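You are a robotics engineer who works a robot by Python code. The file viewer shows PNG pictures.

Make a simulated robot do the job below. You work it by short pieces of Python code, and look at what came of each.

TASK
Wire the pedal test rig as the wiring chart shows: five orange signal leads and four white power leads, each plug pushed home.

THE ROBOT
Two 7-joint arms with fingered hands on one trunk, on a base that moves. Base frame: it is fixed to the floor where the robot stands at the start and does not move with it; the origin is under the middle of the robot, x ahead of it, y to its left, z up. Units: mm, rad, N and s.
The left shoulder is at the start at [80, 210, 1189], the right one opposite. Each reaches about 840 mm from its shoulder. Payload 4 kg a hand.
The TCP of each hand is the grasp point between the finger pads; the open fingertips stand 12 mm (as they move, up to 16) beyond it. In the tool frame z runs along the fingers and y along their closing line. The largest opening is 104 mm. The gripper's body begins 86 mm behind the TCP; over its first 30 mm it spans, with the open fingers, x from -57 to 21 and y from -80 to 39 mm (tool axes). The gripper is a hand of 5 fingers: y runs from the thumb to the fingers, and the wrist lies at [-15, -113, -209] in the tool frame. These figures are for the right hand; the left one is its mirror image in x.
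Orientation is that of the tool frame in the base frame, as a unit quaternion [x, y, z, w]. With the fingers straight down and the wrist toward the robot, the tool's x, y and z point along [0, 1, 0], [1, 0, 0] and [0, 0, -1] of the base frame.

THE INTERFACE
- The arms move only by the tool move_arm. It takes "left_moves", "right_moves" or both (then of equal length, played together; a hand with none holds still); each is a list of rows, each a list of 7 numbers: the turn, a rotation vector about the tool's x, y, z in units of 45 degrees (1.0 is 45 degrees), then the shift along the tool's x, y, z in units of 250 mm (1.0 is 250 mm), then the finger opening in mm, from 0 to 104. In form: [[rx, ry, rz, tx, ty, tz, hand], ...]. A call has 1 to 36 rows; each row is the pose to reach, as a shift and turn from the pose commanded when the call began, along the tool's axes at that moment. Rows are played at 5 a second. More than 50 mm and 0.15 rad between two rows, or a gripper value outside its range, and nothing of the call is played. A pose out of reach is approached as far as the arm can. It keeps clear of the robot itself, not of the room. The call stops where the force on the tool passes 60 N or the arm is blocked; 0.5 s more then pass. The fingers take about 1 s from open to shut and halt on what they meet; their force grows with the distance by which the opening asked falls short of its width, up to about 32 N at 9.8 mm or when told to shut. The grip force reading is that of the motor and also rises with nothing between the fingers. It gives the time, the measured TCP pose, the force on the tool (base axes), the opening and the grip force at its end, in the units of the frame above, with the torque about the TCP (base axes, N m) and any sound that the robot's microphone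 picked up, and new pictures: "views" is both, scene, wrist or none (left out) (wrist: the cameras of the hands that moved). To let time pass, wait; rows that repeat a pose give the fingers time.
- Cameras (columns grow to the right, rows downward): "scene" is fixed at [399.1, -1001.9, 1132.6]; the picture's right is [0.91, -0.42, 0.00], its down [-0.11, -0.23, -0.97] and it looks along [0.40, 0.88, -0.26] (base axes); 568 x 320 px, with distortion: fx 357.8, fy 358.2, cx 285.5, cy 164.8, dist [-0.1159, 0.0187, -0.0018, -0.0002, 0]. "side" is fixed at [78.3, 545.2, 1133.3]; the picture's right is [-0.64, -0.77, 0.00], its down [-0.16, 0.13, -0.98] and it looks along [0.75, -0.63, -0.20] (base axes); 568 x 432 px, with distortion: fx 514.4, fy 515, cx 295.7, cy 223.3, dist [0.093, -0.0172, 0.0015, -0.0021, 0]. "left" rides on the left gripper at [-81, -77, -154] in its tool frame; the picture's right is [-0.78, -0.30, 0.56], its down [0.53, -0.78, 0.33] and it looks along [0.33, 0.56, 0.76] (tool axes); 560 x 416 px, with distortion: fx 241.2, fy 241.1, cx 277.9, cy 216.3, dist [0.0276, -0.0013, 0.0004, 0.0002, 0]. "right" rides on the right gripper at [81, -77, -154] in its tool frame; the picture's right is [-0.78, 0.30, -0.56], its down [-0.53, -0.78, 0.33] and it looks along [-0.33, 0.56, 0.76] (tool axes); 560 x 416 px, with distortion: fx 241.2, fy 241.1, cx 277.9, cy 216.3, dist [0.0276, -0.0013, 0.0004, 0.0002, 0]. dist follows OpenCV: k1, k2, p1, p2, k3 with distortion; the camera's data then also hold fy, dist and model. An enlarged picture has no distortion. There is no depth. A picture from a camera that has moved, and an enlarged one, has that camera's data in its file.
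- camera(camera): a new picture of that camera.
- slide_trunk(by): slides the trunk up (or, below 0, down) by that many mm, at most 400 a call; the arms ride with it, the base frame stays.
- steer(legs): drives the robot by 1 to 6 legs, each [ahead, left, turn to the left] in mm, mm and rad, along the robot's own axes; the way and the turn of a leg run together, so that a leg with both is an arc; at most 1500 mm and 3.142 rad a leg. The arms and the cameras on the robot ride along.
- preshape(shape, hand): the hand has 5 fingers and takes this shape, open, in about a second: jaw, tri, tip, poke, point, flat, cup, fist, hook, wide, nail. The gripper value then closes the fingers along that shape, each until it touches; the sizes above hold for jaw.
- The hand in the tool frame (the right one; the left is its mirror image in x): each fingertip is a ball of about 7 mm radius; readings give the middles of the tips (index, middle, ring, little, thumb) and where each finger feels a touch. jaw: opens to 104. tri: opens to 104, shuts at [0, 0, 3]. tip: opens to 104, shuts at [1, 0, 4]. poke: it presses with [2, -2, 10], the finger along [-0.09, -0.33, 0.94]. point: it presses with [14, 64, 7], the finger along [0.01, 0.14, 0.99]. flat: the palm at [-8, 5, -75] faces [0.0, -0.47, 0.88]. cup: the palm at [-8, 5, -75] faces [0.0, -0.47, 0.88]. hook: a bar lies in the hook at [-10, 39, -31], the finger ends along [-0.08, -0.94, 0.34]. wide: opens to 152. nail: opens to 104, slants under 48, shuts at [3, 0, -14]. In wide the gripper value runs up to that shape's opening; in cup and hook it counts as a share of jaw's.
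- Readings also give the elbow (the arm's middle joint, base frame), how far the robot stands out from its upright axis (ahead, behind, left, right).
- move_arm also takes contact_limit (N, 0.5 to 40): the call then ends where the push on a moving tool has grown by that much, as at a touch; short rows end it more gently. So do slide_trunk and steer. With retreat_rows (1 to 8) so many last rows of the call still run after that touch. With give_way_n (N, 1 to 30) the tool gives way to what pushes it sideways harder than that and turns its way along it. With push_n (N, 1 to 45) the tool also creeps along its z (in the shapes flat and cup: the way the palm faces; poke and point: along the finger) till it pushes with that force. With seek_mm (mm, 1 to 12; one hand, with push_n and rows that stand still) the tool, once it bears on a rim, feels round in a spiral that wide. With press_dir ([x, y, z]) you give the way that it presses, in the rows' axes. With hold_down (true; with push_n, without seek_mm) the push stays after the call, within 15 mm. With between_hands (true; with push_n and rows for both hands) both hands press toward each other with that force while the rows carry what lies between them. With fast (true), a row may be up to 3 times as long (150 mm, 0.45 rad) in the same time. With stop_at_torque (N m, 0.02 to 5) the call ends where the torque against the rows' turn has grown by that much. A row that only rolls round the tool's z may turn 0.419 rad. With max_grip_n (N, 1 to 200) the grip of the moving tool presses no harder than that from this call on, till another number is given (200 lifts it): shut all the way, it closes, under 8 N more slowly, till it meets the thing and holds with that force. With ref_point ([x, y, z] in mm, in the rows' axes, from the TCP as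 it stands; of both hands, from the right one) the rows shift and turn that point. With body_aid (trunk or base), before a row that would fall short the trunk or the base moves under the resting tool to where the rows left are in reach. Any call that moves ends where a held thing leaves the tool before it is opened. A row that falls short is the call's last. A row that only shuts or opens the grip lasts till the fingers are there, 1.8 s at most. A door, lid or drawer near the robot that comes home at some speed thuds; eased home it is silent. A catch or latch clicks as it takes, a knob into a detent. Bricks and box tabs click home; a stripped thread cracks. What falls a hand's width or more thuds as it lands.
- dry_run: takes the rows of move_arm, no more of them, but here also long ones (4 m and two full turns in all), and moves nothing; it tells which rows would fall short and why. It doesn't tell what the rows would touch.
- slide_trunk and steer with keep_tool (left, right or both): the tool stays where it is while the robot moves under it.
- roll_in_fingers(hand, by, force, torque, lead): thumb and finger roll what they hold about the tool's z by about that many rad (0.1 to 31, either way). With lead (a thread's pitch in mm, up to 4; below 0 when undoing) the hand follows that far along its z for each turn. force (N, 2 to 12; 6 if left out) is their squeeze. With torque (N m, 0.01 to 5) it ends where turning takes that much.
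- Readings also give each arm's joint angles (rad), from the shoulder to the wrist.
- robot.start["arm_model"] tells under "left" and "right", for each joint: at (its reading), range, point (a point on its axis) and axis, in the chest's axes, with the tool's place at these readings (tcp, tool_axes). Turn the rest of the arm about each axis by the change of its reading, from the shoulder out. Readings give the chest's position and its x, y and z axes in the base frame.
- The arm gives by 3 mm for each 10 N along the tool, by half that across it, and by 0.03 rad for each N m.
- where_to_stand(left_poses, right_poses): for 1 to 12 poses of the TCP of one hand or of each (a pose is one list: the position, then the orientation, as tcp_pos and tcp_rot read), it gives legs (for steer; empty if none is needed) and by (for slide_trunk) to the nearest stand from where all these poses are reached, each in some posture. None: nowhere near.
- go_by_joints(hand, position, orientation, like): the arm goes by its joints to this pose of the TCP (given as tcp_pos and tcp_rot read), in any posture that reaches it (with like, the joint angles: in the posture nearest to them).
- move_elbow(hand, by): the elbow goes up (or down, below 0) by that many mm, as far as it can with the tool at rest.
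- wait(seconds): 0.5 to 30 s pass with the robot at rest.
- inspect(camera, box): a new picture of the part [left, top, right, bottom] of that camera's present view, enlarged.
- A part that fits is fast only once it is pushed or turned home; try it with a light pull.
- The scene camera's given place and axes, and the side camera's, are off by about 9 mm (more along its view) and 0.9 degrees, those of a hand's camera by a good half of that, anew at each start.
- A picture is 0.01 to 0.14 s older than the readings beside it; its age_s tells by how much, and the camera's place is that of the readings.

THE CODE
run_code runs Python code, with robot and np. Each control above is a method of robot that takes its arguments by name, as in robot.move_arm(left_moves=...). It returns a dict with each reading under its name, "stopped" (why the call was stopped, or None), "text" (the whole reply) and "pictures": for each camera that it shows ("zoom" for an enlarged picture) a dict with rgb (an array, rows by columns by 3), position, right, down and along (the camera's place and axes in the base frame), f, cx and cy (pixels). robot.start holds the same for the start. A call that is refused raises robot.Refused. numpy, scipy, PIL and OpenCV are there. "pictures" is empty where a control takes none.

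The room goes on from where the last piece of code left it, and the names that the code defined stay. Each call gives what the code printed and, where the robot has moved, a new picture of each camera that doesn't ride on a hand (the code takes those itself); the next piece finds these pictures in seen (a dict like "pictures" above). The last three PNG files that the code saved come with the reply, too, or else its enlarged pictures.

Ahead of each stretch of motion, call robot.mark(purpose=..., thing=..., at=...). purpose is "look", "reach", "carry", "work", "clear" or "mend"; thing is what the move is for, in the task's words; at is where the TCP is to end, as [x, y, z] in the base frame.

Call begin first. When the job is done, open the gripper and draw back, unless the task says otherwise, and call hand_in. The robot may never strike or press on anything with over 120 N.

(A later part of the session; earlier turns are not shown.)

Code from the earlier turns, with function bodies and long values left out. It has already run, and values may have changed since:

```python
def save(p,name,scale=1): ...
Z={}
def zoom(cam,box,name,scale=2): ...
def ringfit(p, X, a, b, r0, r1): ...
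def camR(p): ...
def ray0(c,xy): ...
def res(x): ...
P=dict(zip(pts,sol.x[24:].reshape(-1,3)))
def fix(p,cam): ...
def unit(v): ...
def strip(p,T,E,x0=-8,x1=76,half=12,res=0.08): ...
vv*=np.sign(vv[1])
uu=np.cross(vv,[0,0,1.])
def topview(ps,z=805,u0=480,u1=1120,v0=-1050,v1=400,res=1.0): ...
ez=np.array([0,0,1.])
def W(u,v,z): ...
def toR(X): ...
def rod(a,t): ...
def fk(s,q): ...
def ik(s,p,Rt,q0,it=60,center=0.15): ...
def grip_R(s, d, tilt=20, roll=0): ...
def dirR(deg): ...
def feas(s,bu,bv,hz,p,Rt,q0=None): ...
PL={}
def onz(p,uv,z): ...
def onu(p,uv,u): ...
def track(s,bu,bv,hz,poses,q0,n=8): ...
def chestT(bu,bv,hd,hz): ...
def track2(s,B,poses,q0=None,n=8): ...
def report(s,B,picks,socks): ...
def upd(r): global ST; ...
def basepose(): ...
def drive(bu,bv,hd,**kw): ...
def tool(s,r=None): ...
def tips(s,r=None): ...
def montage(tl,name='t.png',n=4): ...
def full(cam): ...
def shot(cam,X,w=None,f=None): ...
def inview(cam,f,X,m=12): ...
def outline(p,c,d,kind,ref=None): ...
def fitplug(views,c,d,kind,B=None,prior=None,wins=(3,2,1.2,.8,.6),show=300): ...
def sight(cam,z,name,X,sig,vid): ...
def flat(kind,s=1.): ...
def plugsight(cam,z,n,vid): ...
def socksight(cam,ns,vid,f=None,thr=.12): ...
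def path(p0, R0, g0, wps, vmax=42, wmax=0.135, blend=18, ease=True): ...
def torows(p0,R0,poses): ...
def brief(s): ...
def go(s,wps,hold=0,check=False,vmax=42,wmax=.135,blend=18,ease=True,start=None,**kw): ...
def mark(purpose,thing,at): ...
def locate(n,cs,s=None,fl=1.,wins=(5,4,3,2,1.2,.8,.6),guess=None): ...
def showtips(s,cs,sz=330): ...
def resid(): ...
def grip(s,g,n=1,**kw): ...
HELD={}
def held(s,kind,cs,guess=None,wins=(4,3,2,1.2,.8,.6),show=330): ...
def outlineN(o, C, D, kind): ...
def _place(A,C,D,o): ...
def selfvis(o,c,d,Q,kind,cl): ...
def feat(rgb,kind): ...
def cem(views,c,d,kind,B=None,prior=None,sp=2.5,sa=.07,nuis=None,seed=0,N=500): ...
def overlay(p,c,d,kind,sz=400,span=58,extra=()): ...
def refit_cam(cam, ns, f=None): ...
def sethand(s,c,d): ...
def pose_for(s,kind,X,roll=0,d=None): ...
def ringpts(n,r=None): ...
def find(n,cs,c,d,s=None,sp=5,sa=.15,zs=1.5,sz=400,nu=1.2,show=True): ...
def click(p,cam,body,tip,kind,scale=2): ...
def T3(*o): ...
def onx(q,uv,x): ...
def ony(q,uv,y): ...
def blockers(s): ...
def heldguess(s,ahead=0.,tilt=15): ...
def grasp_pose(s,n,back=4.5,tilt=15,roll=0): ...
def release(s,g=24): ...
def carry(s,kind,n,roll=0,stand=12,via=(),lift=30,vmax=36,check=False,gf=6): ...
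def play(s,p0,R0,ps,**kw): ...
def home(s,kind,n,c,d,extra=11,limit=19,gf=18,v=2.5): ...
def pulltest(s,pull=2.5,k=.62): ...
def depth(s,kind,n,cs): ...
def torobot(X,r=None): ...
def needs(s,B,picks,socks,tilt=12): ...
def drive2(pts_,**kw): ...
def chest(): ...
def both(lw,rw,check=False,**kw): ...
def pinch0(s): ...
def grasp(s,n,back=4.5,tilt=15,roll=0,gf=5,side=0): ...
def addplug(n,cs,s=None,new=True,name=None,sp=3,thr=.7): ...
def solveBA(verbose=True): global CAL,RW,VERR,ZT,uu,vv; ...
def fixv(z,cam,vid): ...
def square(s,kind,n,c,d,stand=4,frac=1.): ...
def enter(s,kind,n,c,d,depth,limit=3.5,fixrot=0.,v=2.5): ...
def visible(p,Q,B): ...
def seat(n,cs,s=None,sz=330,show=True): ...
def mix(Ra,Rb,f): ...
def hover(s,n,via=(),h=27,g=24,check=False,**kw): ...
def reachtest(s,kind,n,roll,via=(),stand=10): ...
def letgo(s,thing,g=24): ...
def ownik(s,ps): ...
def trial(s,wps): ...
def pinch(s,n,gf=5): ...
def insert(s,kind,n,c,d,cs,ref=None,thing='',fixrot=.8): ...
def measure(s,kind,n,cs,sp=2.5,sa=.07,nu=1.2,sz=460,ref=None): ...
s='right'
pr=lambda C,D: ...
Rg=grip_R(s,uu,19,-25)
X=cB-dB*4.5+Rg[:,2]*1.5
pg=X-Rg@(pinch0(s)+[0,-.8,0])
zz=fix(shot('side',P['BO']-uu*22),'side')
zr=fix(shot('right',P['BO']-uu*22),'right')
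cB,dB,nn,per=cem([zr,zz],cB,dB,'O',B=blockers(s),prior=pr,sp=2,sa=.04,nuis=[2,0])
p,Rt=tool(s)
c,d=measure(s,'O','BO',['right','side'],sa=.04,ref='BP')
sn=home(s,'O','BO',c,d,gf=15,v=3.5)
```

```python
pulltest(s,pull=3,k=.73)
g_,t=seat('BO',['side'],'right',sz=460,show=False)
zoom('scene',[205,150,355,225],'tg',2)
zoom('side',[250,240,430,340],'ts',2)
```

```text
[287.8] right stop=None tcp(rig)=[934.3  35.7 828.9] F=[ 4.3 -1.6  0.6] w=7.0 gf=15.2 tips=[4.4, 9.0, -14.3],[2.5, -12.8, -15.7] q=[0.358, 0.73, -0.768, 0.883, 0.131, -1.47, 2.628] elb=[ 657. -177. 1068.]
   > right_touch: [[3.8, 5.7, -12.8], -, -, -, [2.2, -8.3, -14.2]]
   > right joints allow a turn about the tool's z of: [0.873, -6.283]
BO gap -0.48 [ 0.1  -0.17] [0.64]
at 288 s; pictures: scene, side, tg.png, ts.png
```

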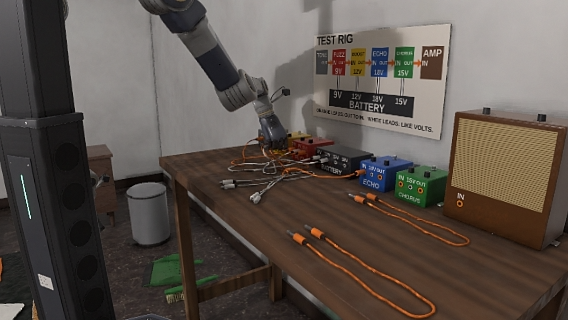

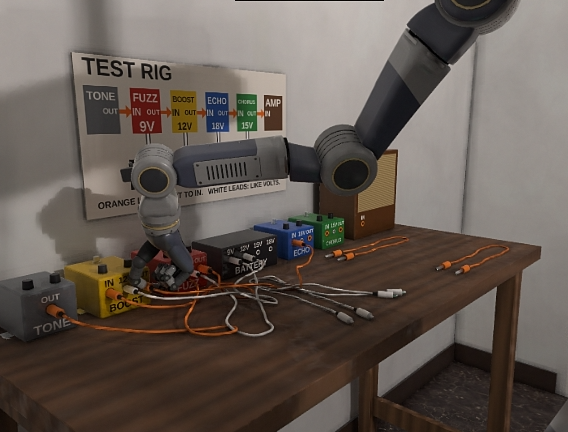

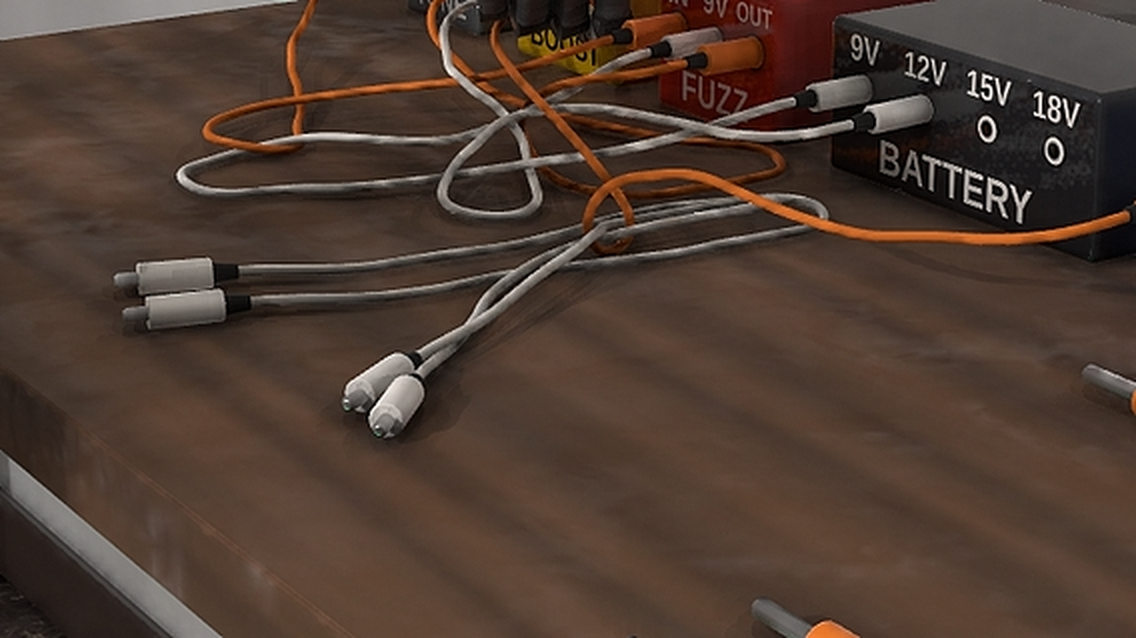

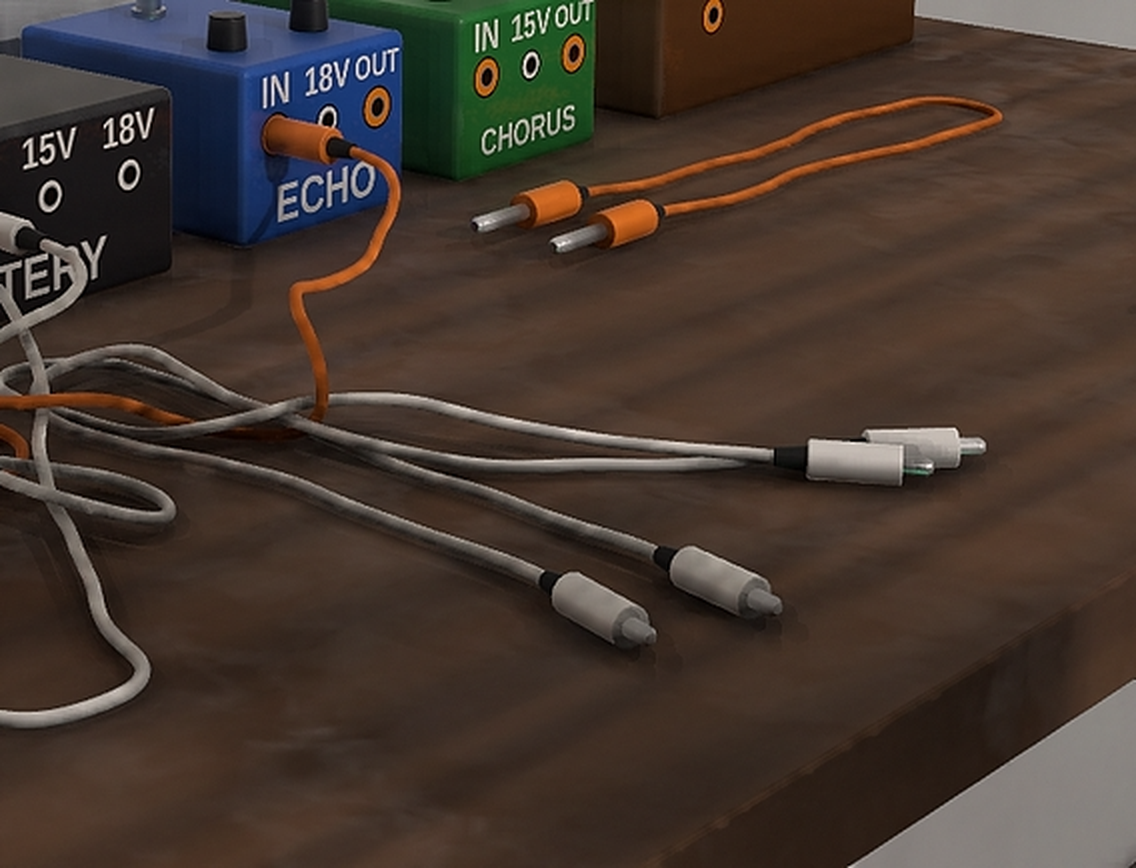

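```python
T=[]
for n,b,t in (('W4a',(855,460),(930,467)),('W4b',(912,447),(982,445)),('W3a',(597,607),(652,637)),('W3b',(715,580),(778,604)),('O3a',(553,202),(474,225)),('O3b',(630,222),(553,244))):
    c0,d0=click(Z['ts'],'side',b,t,n[0]); T+=find(n,['side','scene'],c0,d0,sp=3,sa=.1,show=False,sz=260)
for n in ('O5a','O5b'): T+=find(n,['side','scene'],*PL[n],sp=3,sa=.1,show=False,sz=260)
montage(T,n=4)
```

```text
W4a [ 645.1  -294.29  806.14] yaw -148.6 pitch -0.3 moved [-1.33  2.42  0.29] {} [1.13 1.1 ]
W4b [ 639.17 -316.28  806.01] yaw -133.6 pitch 0.8 moved [-0.39  2.12  0.16] {} [0.82 1.5 ]
W3a [ 635.46 -149.3   806.04] yaw 160.6 pitch 0.7 moved [-1.64  1.46  0.2 ] {} [1.24 1.13]
W3b [ 622.33 -186.96  805.94] yaw 165.1 pitch 0.4 moved [-1.91  0.7   0.09] {} [1.25 1.2 ]
O3a [ 889.15 -469.57  806.76] yaw 88.3 pitch 0.7 moved [-0.06  4.77 -0.09] {} [0.96 0.86]
O3b [ 850.42 -466.02  806.9 ] yaw 89.5 pitch 0.5 moved [0.45 4.18 0.05] {} [1.03 0.95]
O5a [ 645.63 -551.82  807.01] yaw 90.3 pitch 0.6 moved [ 0.   -0.01  0.  ] {} [1.06 0.88]
O5b [ 602.02 -551.78  806.84] yaw 89.6 pitch 0.1 moved [-0.01 -0.05 -0.01] {} [1.05 0.89]
at 288 s; pictures: t.png
```

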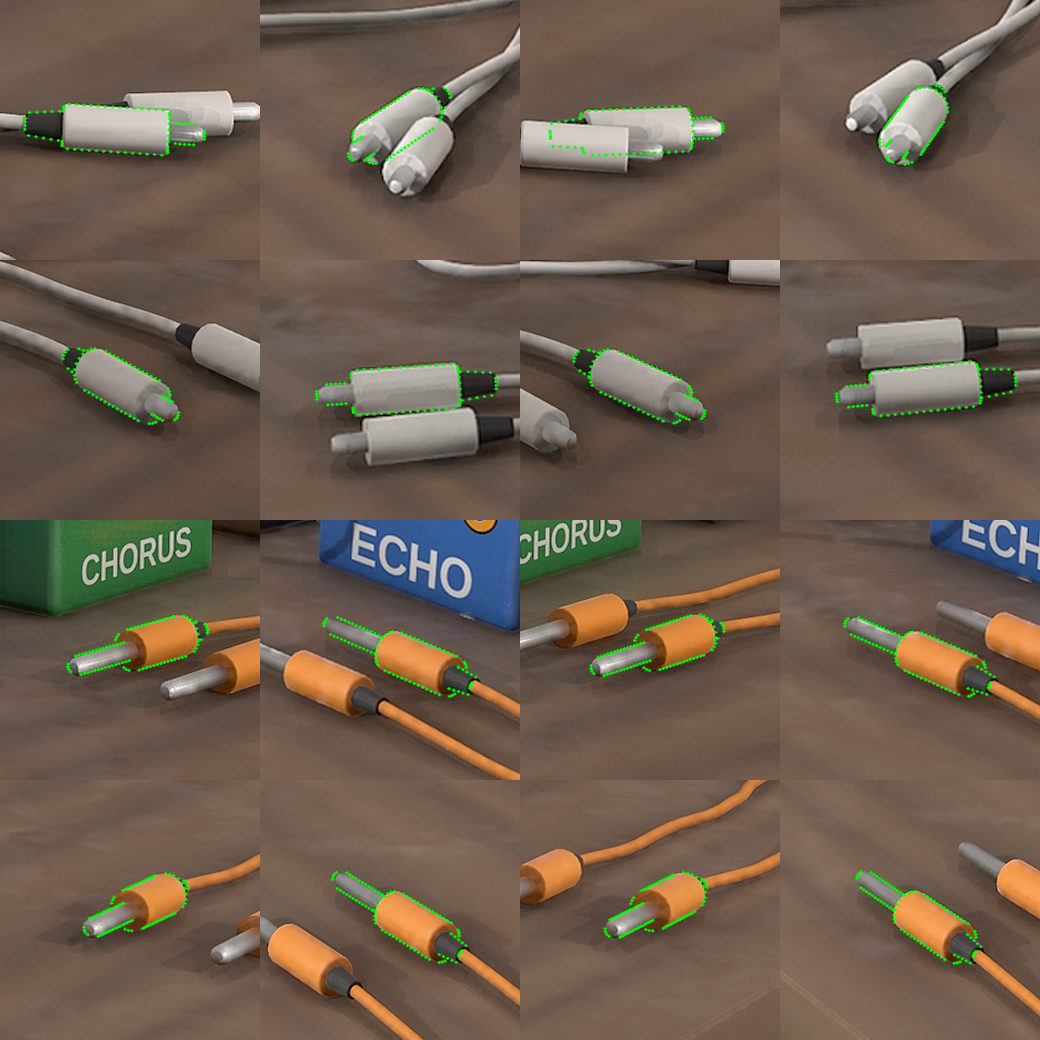

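```python
for B in [(284,-90,36.4,110),(265,-320,34,110),(250,-250,45,110),(250,-350,55,110),(245,-400,70,110),(250,-450,40,110)]:
    needs('right',B,['W3a','W3b','W4a','W4b','O3a','O3b','O5a','O5b'],[('V15',-26),('V18',-26),('EP',-28),('EO',-28),('CI',28),('CP',28),('CP',0),('CO',-15),('CO',-28),('AI',10)],15)
print(robot.start['arm_model']['right'])
```

```text
(284, -90, 36.4, 110) W3a:0.33 W3b:0.20 W4a:-0.69 W4b:-0.84 O3a:0.46 O3b:0.46 O5a:0.22 O5b:0.18 V15-26:0.58 V18-26:0.60 EP-28:0.68 EO-28:0.66 CI28:0.74 CP28:0.69 CP0:0.69 CO-15:0.58 CO-28:0.30 AI10:0.22
(265, -320, 34, 110) W3a:0.90 W3b:0.75 W4a:0.30 W4b:0.26 O3a:0.69 O3b:0.68 O5a:0.70 O5b:0.72 V15-26:0.56 V18-26:0.55 EP-28:0.58 EO-28:0.59 CI28:0.39 CP28:0.42 CP0:0.57 CO-15:0.65 CO-28:0.66 AI10:0.79
(250, -250, 45, 110) W3a:0.64 W3b:0.52 W4a:0.01 W4b:-0.34 O3a:0.57 O3b:0.58 O5a:0.43 O5b:0.36 V15-26:0.54 V18-26:0.55 EP-28:0.62 EO-28:0.63 CI28:0.57 CP28:0.65 CP0:0.73 CO-15:0.66 CO-28:0.60 AI10:0.65
(250, -350, 55, 110) W3a:0.80 W3b:0.69 W4a:0.10 W4b:0.01 O3a:0.59 O3b:0.61 O5a:0.68 O5b:0.71 V15-26:0.51 V18-26:0.51 EP-28:0.57 EO-28:0.58 CI28:0.43 CP28:0.50 CP0:0.66 CO-15:0.64 CO-28:0.59 AI10:0.60
(245, -400, 70, 110) W3a:0.75 W3b:0.70 W4a:0.08 W4b:-0.12 O3a:0.55 O3b:0.58 O5a:0.77 O5b:0.61 V15-26:0.51 V18-26:0.52 EP-28:0.58 EO-28:0.60 CI28:0.48 CP28:0.56 CP0:0.57 CO-15:0.54 CO-28:0.50 AI10:0.48
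(250, -450, 40, 110) W3a:1.17 W3b:1.11 W4a:0.62 W4b:0.52 O3a:0.76 O3b:0.73 O5a:0.56 O5b:0.42 V15-26:0.33 V18-26:0.55 EP-28:0.57 EO-28:0.57 CI28:-5.31 CP28:-5.27 CP0:0.44 CO-15:0.54 CO-28:0.60 AI10:0.57
{'at': [0.74438, 1.19642, -0.53843, 1.79315, 0.80268, -2.02161, 0.33755], 'range': [[-1.8675, 1.8675], [-1.15192, 2.16421], [-2.56563, 2.56563], [0.03491, 2.56563], [-2.86234, 2.86234], [-2.00713, 2.00713], [-3.00197, 3.00197]], 'point': [[74.3, -206.6, 70.8], [74.7, -206.8, 0.8], [136.4, -263.7, -31.7], [269.0, -399.6, -123.5], [292.4, -359.1, -37.3], [375.9, -297.5, 138.3], [418.4, -297.8, 82.8]], 'axis': [[0.0045, -0.0027, -1.0], [-0.6775, -0.7355, -0.0011], [0.6862, -0.6316, -0.3609], [-0.446, -0.7572, 0.4772], [0.4092, 0.3017, 0.8611], [0.2627, -0.9428, 0.2055], [0.6082, -0.0035, -0.7937]], 'slides': [False, False, False, False, False, False, False], 'tcp': [491.0, -283.5, -70.0], 'tool_axes': [[0.0003, 1.0, -0.0042], [1.0, -0.0002, 0.0081], [0.0081, -0.0042, -1.0]]}
at 288 s; pictures: none, as the robot has not moved
```

```python
for B in [(260,-370,30,110),(260,-400,36,110),(260,-400,25,110),(262,-420,30,110),(262,-380,18,110)]:
    needs('right',B,['W3a','W3b','W4a','W4b','O3a','O3b','O5a','O5b'],[('V15',-26),('V18',-26),('EP',-28),('EO',-28),('CI',-15),('CP',-28),('CO',-26),('AI',10),('AI',0)],15)
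for n in ('W4a','W4b','W3b'):
    B=(260,-400,30,110); c0,Rc=chestT(*B); home_=(c0+Rc@np.array([430,-230,-380.]),grip_R(s,Rc@np.array([0,1.,0]),15)); qh=track2(s,B,[home_],n=5)[0]
    q,e,mg,ps=track2(s,B,[grasp_pose(s,n)],qh,n=8); print(n,q,e,mg,ps.round(0).tolist())
```

```text
(260, -370, 30, 110) W3a:1.14 W3b:0.97 W4a:0.53 W4b:0.46 O3a:0.77 O3b:0.74 O5a:0.71 O5b:0.59 V15-26:0.51 V18-26:0.61 EP-28:0.59 EO-28:0.59 CI-15:0.55 CP-28:0.63 CO-26:0.64 AI10:0.67 AI0:0.70
(260, -400, 36, 110) W3a:1.15 W3b:0.99 W4a:0.53 W4b:0.45 O3a:0.74 O3b:0.72 O5a:0.64 O5b:0.51 V15-26:0.54 V18-26:0.58 EP-28:0.56 EO-28:0.57 CI-15:0.52 CP-28:0.60 CO-26:0.61 AI10:0.64 AI0:0.67
(260, -400, 25, 110) W3a:1.12 W3b:1.15 W4a:0.65 W4b:0.54 O3a:0.88 O3b:0.82 O5a:0.65 O5b:0.52 V15-26:0.01 V18-26:0.37 EP-28:0.63 EO-28:0.62 CI-15:0.55 CP-28:0.64 CO-26:0.64 AI10:0.61 AI0:0.65
(262, -420, 30, 110) W3a:1.14 W3b:1.15 W4a:0.65 W4b:0.55 O3a:0.83 O3b:0.78 O5a:0.59 O5b:0.46 V15-26:0.21 V18-26:0.48 EP-28:0.59 EO-28:0.59 CI-15:0.52 CP-28:0.60 CO-26:0.61 AI10:0.57 AI0:0.62
(262, -380, 18, 110) W3a:1.07 W3b:1.17 W4a:0.65 W4b:0.55 O3a:1.00 O3b:0.91 O5a:0.70 O5b:0.57 V15-26:-0.28 V18-26:0.17 EP-28:0.67 EO-28:0.67 CI-15:0.60 CP-28:0.68 CO-26:0.68 AI10:0.63 AI0:0.68
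W4a [ 0.68  0.54 -1.19  1.1   1.21 -1.42 -1.32] 4.3898624345248285e-13 0.5829491089320924 [[432.0, -539.0, 1370.0], [432.0, -539.0, 1300.0], [478.0, -547.0, 1223.0], [576.0, -581.0, 1039.0], [634.0, -502.0, 1035.0], [766.0, -352.0, 991.0], [731.0, -324.0, 937.0]]
W4b [ 0.66  0.62 -1.3   1.05  1.3  -1.51 -1.49] 3.1384920121691896e-13 0.49964624945315594 [[432.0, -539.0, 1370.0], [432.0, -539.0, 1300.0], [485.0, -546.0, 1227.0], [601.0, -581.0, 1054.0], [651.0, -497.0, 1045.0], [771.0, -341.0, 991.0], [730.0, -323.0, 937.0]]
W3b [ 0.63  0.25 -1.11  1.34  0.74 -0.95 -0.45] 1.24417946237968e-13 1.0600567441044608 [[432.0, -539.0, 1370.0], [432.0, -539.0, 1300.0], [455.0, -542.0, 1213.0], [497.0, -564.0, 1007.0], [549.0, -481.0, 1015.0], [664.0, -314.0, 991.0], [660.0, -270.0, 937.0]]
at 288 s; pictures: none, as the robot has not moved
```

```python
B3=(260,-375,32)
x,y,t=basepose(); T3=W(B3[0],B3[1],0); t3=np.arctan2(uu[1],uu[0])+np.radians(B3[2])
pg,Rg=grasp_pose(s,'W3b',6)
Q=rod(ez,t-t3); pre=np.array([x,y,0])+Q@(pg+ez*75-T3); Rpre=Q@Rg
print(toR(pre))
p,Rt=tool(s); A=(p-Rt[:,2]*32-uu*4,Rt,22)
wps=[A,(W(830,55,895),mix(Rt,Rpre,.3),24),(pre,Rpre,24)]
trial(s,wps)
```

```text
[636.64 124.89 868.27]
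24 every row is in reach

own ik [ 0.52  0.13 -0.75  1.63  0.62 -1.27 -0.47] 0.0 0.74 elbow [ 496. -225. 1001.] wrist [ 683.    1. 1066.]
at 288 s; pictures: scene, side
```

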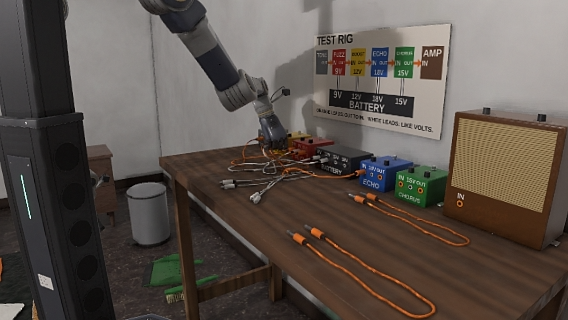

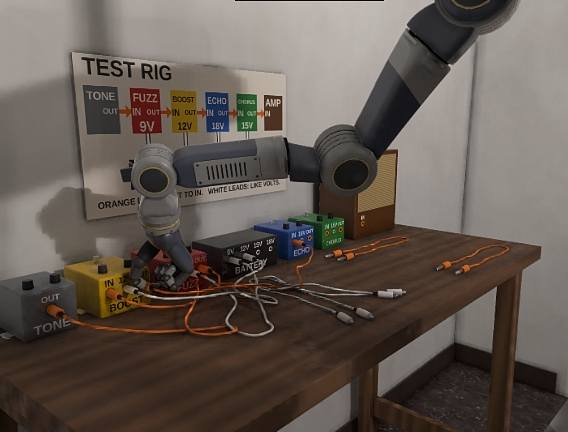

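```python
A=letgo(s,'orange plug in BOOST OUT',g=19); A=(A[0]+vv*4,A[1],19)
go(s,[A,(W(830,55,895),mix(A[1],Rpre,.3),24),(pre,Rpre,24)],blend=10)
mark('reach','white lead for BATTERY 15V',pg)
drive2([B3])
print(toR(tool(s)[0]))
T=find('W3b',['side','scene'],*PL['W3b'],s,sp=2,sa=.06,show=False)+seat('BO',['side','scene'],s,sz=400,show=False)[1]; montage(T,n=4)
```

```text
[290.0] right stop=None tcp(rig)=[933.9  35.8 829.4] F=[-0.1  0.2  0.1] w=20.4 gf=0.1 tips=[2.3, 17.3, -13.9],[1.5, -18.1, -15.3] q=[0.358, 0.731, -0.766, 0.881, 0.133, -1.47, 2.627] elb=[ 661. -178. 1067.]
   > right joints allow a turn about the tool's z of: [0.873, -6.283]
[295.4] right stop=None tcp(rig)=[633.4 125.4 867. ] F=[ 1.2 -0.6 -0.3] w=24.3 gf=0.0 tips=[3.1, 19.2, -13.5],[2.6, -19.6, -15.3] q=[0.988, 0.295, -1.405, 1.644, 0.723, -1.141, -0.291] elb=[ 545. -261. 1014.]
   > right joints allow a turn about the tool's z of: [2.967, -2.793]
drive None [ 263.22 -375.89    0.  ] 32.0
[ 626.53 -180.64  867.  ]
W3b [ 622.31 -186.99  805.93] yaw 165.2 pitch 0.4 moved [-0.02 -0.03 -0.02] {} [1.23 1.16]
BO gap -0.08 [ 0.05 -0.08] [0.85 0.01]
at 298 s; pictures: scene, side, t.png
```

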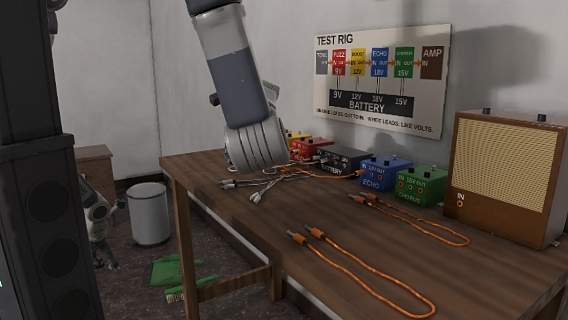

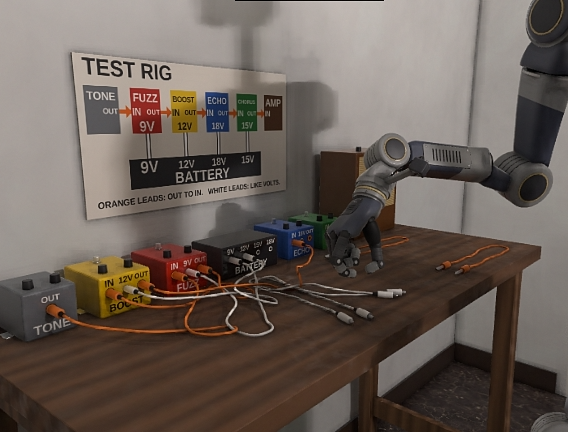

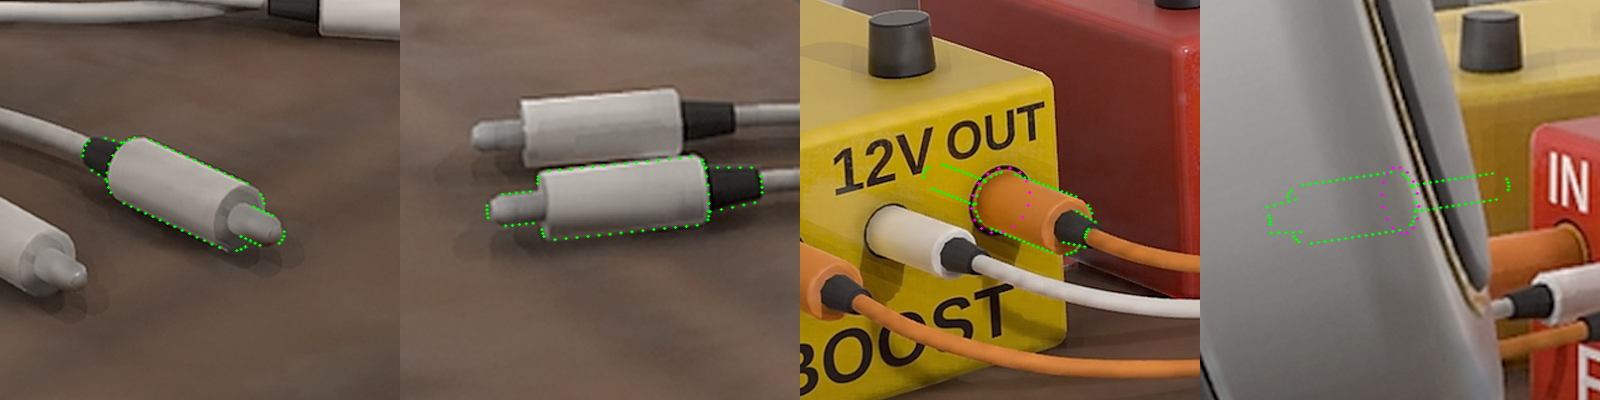

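```python
T=hover(s,'W3b',g=20.5,vmax=25); montage(T,n=1)
save(full('right'),'r.png',2)
print((tips(s)-tool(s)[0])@tool(s)[1])
```

```text
[298.9] right stop=None tcp(rig)=[ 625.4 -190.5  819.9] F=[ 0.4 -1.  -0.2] w=19.4 gf=0.1 tips=[3.0, 17.8, -14.1],[3.1, -18.5, -14.9] q=[1.073, 0.216, -1.445, 1.518, 0.721, -1.049, -0.443] elb=[ 484. -561. 1008.]
   > right joints allow a turn about the tool's z of: [2.094, -2.618]
W3b [ 622.12 -185.88  806.07] yaw 165.4 pitch -0.3 moved [-0.19  1.11  0.14] {} [1.35]
[[  3.   17.8 -14.1]
 [ -9.   -4.2 -47.4]
 [-24.4  -7.4 -55.5]
 [-36.4  -9.1 -62. ]
 [  3.1 -18.5 -14.9]]
at 299 s; pictures: scene, side, t.png, r.png
```

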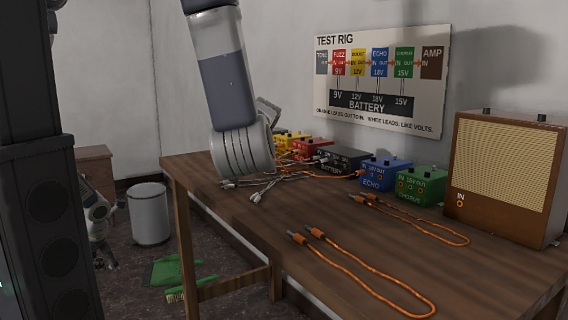

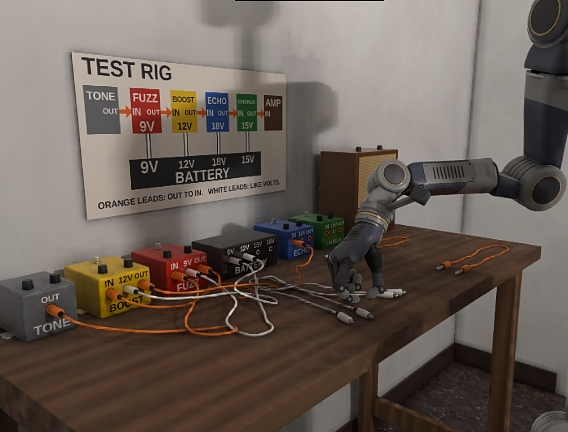

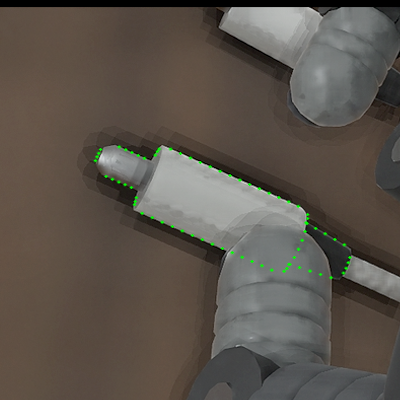

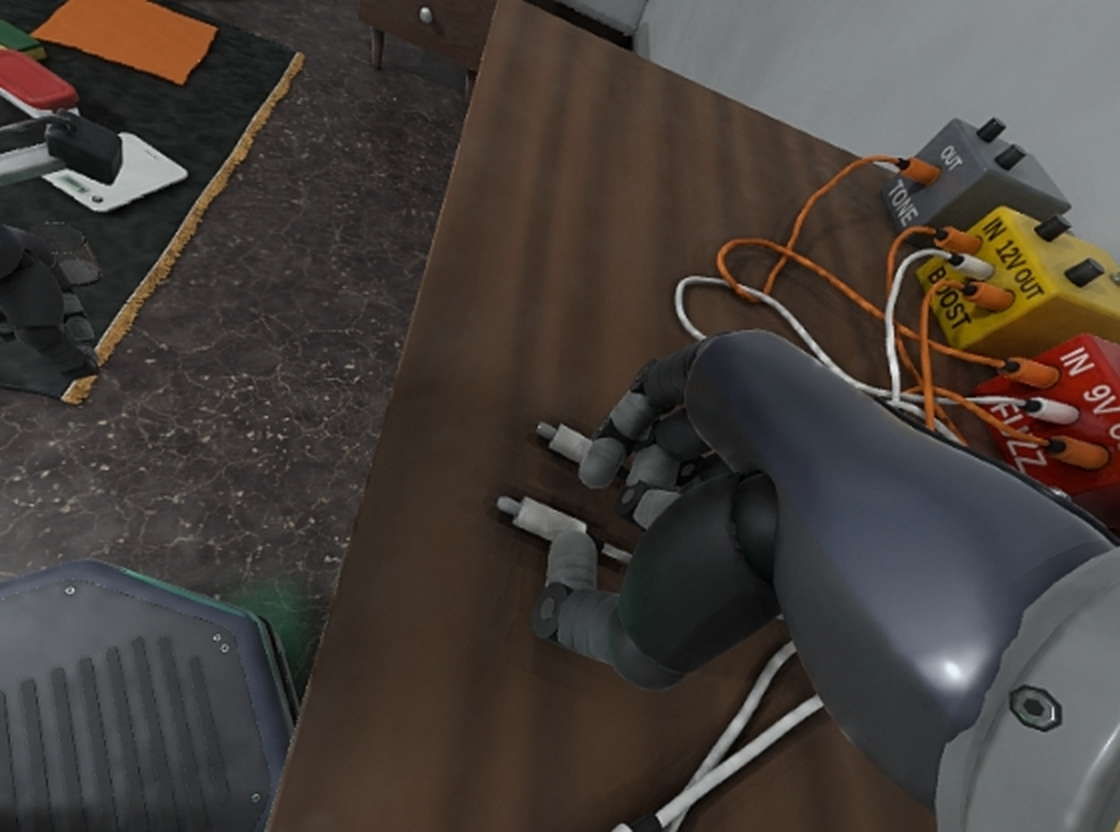

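```python
ok=grasp(s,'W3b',back=6,gf=6,side=-4.8)
print(ok)
if ok:
    via=[(W(680,-170,862),.25),(W(800,-215,885),.68)]
    reachtest(s,'W','V15',-26,via)
save(full('right'),'r.png',2)
```

```text
[301.1] right stop=stopped in row 7 (right hand): the force on the tool changed by as much as was asked; the commanded pose now lies on the row's line, as far along as the tool got tcp(rig)=[ 626.3 -189.9  792.4] F=[ 0.7 -0.2  0.9] w=20.6 gf=0.1 tips=[3.0, 17.8, -14.1],[3.1, -18.5, -14.9] q=[1.065, 0.208, -1.438, 1.429, 0.754, -0.979, -0.524] elb=[ 481. -560. 1000.]
   > right_touch: [-, -, -, -, [-2.0, -20.0, -7.3]]
   > right joints allow a turn about the tool's z of: [2.094, -2.443]
   > stopped in row 7 (right hand): the force on the tool changed by as much as was asked; the commanded pose now lies on the row's line, as far along as the tool got
touch at [-0.16  1.01 -0.87]
[302.9] right stop=None tcp(rig)=[ 627.6 -190.2  793. ] F=[-0.4  0.1  4.3] w=7.4 gf=5.9 tips=[3.7, 8.7, -13.5],[2.9, -13.0, -15.6] q=[1.065, 0.208, -1.438, 1.424, 0.756, -0.974, -0.527] elb=[ 482. -560. 1006.]
   > right_touch: [[3.2, 5.8, -14.2], -, -, -, [1.4, -7.5, -12.3]]
   > right joints allow a turn about the tool's z of: [2.094, -2.443]
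guess (array([  8.83,  -2.46, -10.63]), array([ 0.96, -0.02,  0.26]))
True
24 every row is in reach
right 
own ik [ 0.06  0.89 -0.22  0.49 -0.11 -1.34  2.4 ] 0.0 0.46 elbow [ 631. -411. 1097.] wrist [ 874. -238. 1058.]
at 303 s; pictures: scene, side, r.png
```

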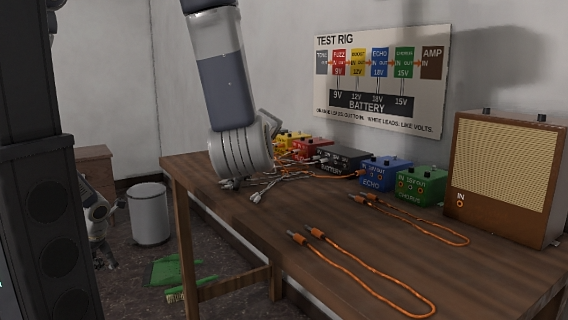

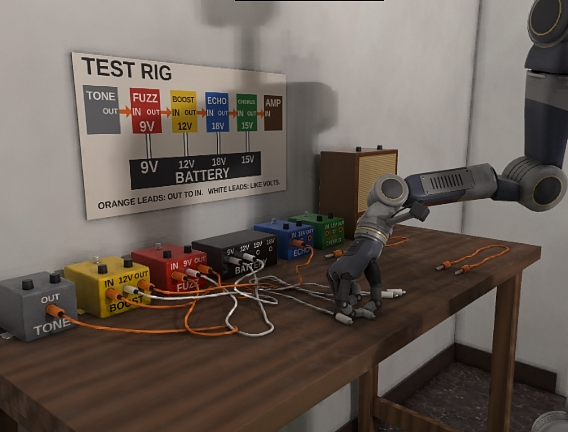

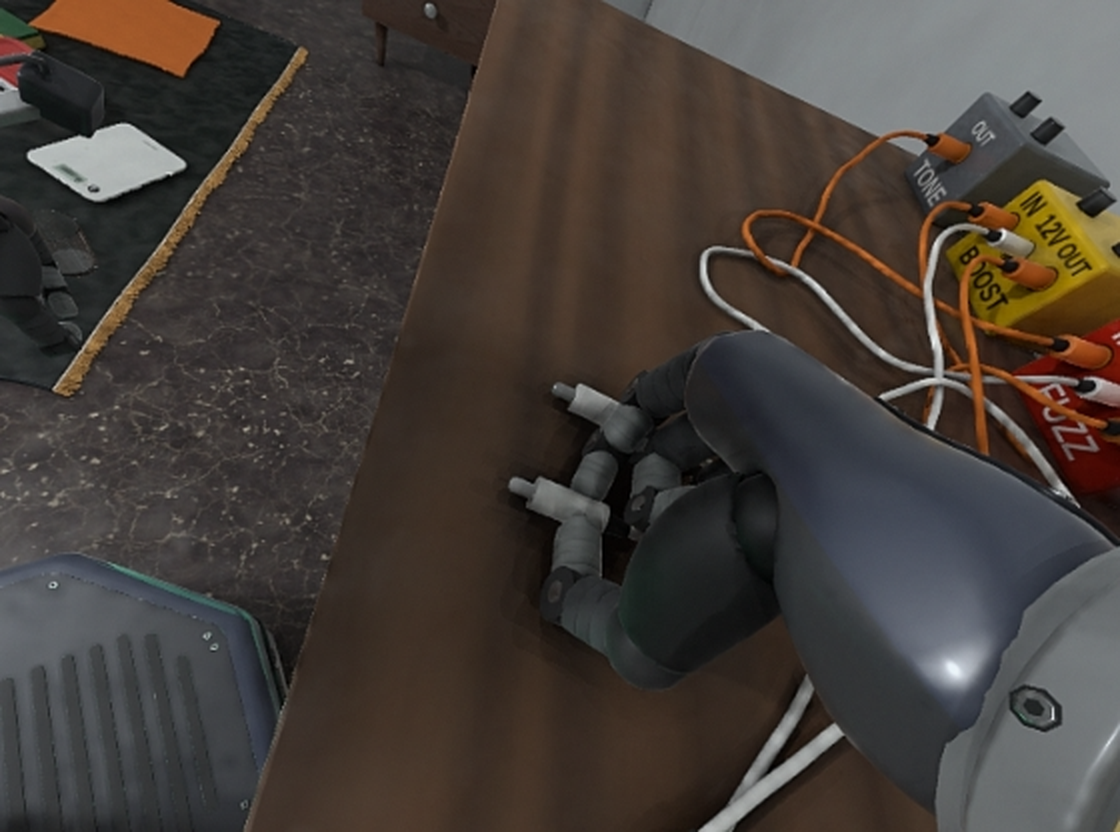

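```python
mark('carry','white lead to BATTERY 15V',P['V15']-uu*35)
carry(s,'W','V15',roll=-26,stand=10,gf=6,via=via,vmax=32)
c,d=measure(s,'W','V15',['right','side'],sa=.1,ref='V12')
zoom('side',[200,220,430,340],'ts',2)
```

```text
[309.0] right stop=None tcp(rig)=[ 909.2 -252.9  830.8] F=[ 0.5  0.6 -0.5] w=7.0 gf=5.7 tips=[3.7, 8.7, -13.5],[2.9, -13.0, -15.6] q=[0.197, 0.778, -0.602, 0.773, 0.119, -1.468, 2.534] elb=[ 628. -449. 1072.]
   > right_touch: [[3.8, 4.3, -12.8], -, -, -, [3.2, -6.6, -12.8]]
   > right joints allow a turn about the tool's z of: [1.047, -4.189]
ref V12 [-2.53 -1.67 -0.18] [1.58]
in hand [  8.28  -1.66 -10.07] tilt -11.9 skew 0.5
tip-socket (u,v,z) [-10.63   0.46   1.5 ] yaw -3.2 pitch 2.5 {0: array([ 0.34, -0.02])} [1.02 1.46]
at 309 s; pictures: scene, side, t.png, ts.png
```

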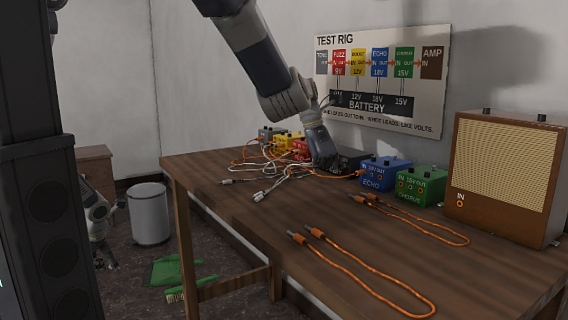

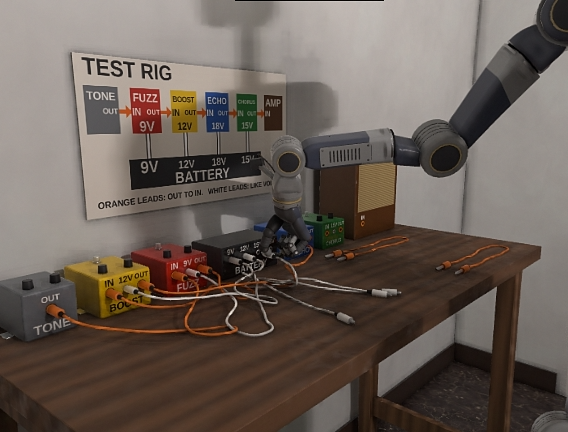

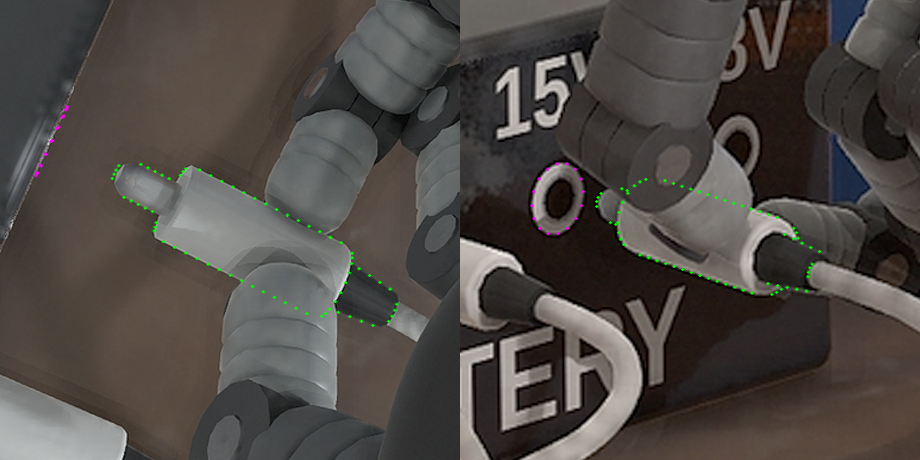

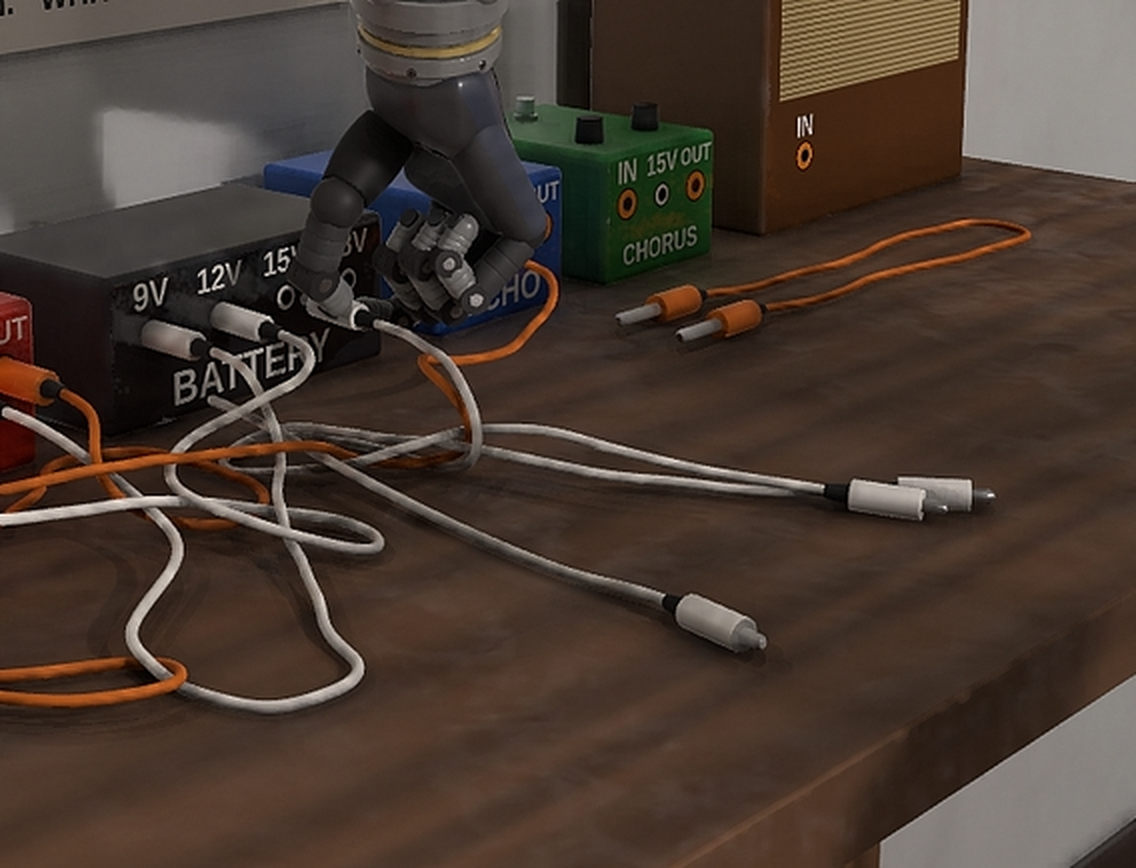

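```python
sn,c,d=insert(s,'W','V15',c,d,['right','side'],ref='V12',thing='white plug into BATTERY 15V',fixrot=.8)
print(sn)
if sn:
    pulltest(s,pull=3,k=.73); g_,t=seat('V15',['right','side'],s,sz=460)
```

```text
[310.7] right stop=None tcp(rig)=[ 922.7 -256.5  829.5] F=[-3.9  0.9  0.4] w=6.0 gf=5.6 tips=[2.8, 9.2, -13.2],[3.1, -13.0, -14.5] q=[0.19, 0.836, -0.586, 0.667, 0.152, -1.429, 2.449] elb=[ 641. -449. 1088.]
   > right_touch: [[1.1, 4.1, -11.2], -, -, -, [2.4, -7.3, -13.3]]
   > right joints allow a turn about the tool's z of: [0.524, -3.665]
advanced [13.5  -3.59 -1.3 ]
ref V12 [-1.22 -0.76  0.21] [1.43]
in hand [ 6.68 -2.58 -9.06] tilt -9.4 skew -0.8
tip-socket (u,v,z) [ 2.06 -0.38 -0.34] yaw -0.7 pitch 3.5 {0: array([ 0.24, -0.13])} [1.14 1.33]
lateral [-0.    0.04  2.04] remaining 7.5
[312.8] right stop=None tcp(rig)=[ 933.9 -254.9  830.9] F=[-16.   -0.4   0.9] w=5.1 gf=17.2 tips=[2.8, 9.2, -13.2],[0.6, -11.2, -16.8] q=[0.162, 0.901, -0.571, 0.545, 0.171, -1.384, 2.423] elb=[ 649. -435. 1099.]
   > right_touch: [[1.7, 4.1, -11.1], -, -, -, [-0.1, -7.2, -11.5]]
   > right joints allow a turn about the tool's z of: [0.349, -3.316]
   > heard: snap
advanced [11.19  1.54  1.4 ]
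True
[314.0] right stop=None tcp(rig)=[ 930.7 -255.4  832.4] F=[3.4 0.4 0.2] w=4.5 gf=17.3 tips=[4.5, 9.5, -13.5],[4.1, -12.1, -15.6] q=[0.18, 0.862, -0.574, 0.627, 0.154, -1.414, 2.433] elb=[ 647. -442. 1091.]
   > right_touch: [[3.4, 3.8, -9.8], -, -, -, [3.3, -6.5, -11.8]]
   > right joints allow a turn about the tool's z of: [0.524, -3.491]
V15 gap -1.29 [-0.    0.03] [0.85 1.43]
at 314 s; pictures: scene, side, t0.png, t.png
```

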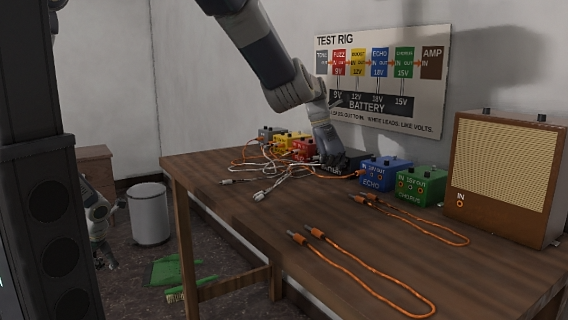

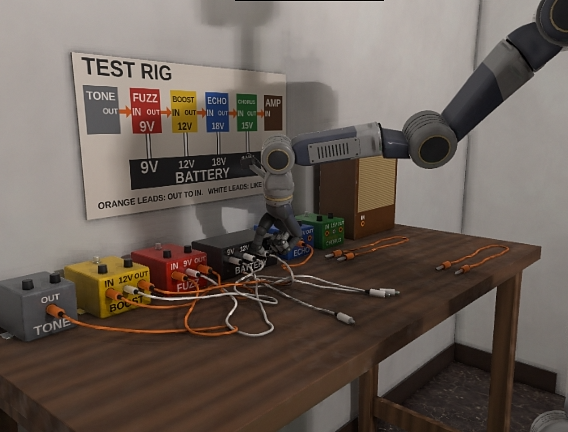

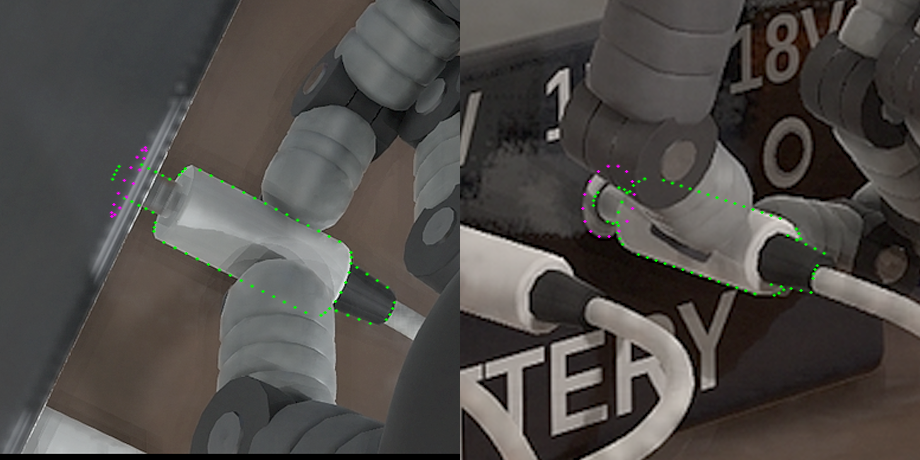

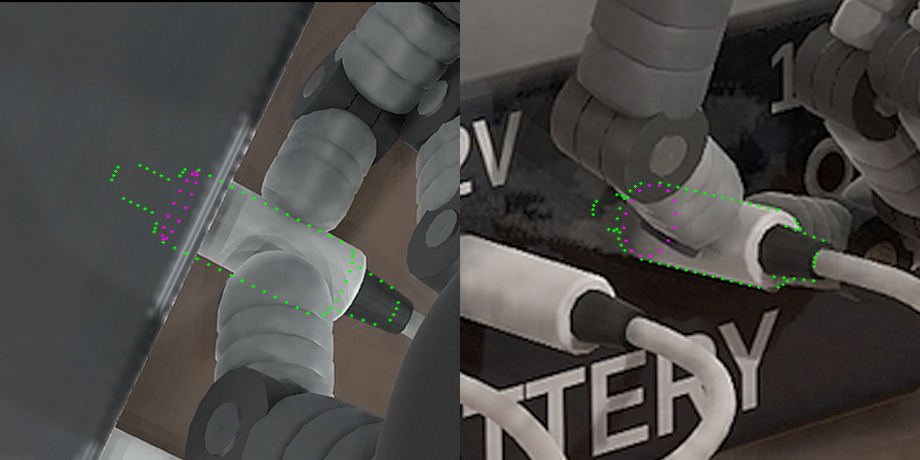

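```python
zoom('scene',[215,155,335,215],'tg',2)
zoom('side',[310,270,420,335],'ts',2)
T=[]
for n,b,t in (('W4a',(885,500),(946,507)),('W4b',(935,492),(994,494)),('W3a',(715,620),(764,641))):
    pass
```

```text
at 314 s; pictures: tg.png, ts.png
```

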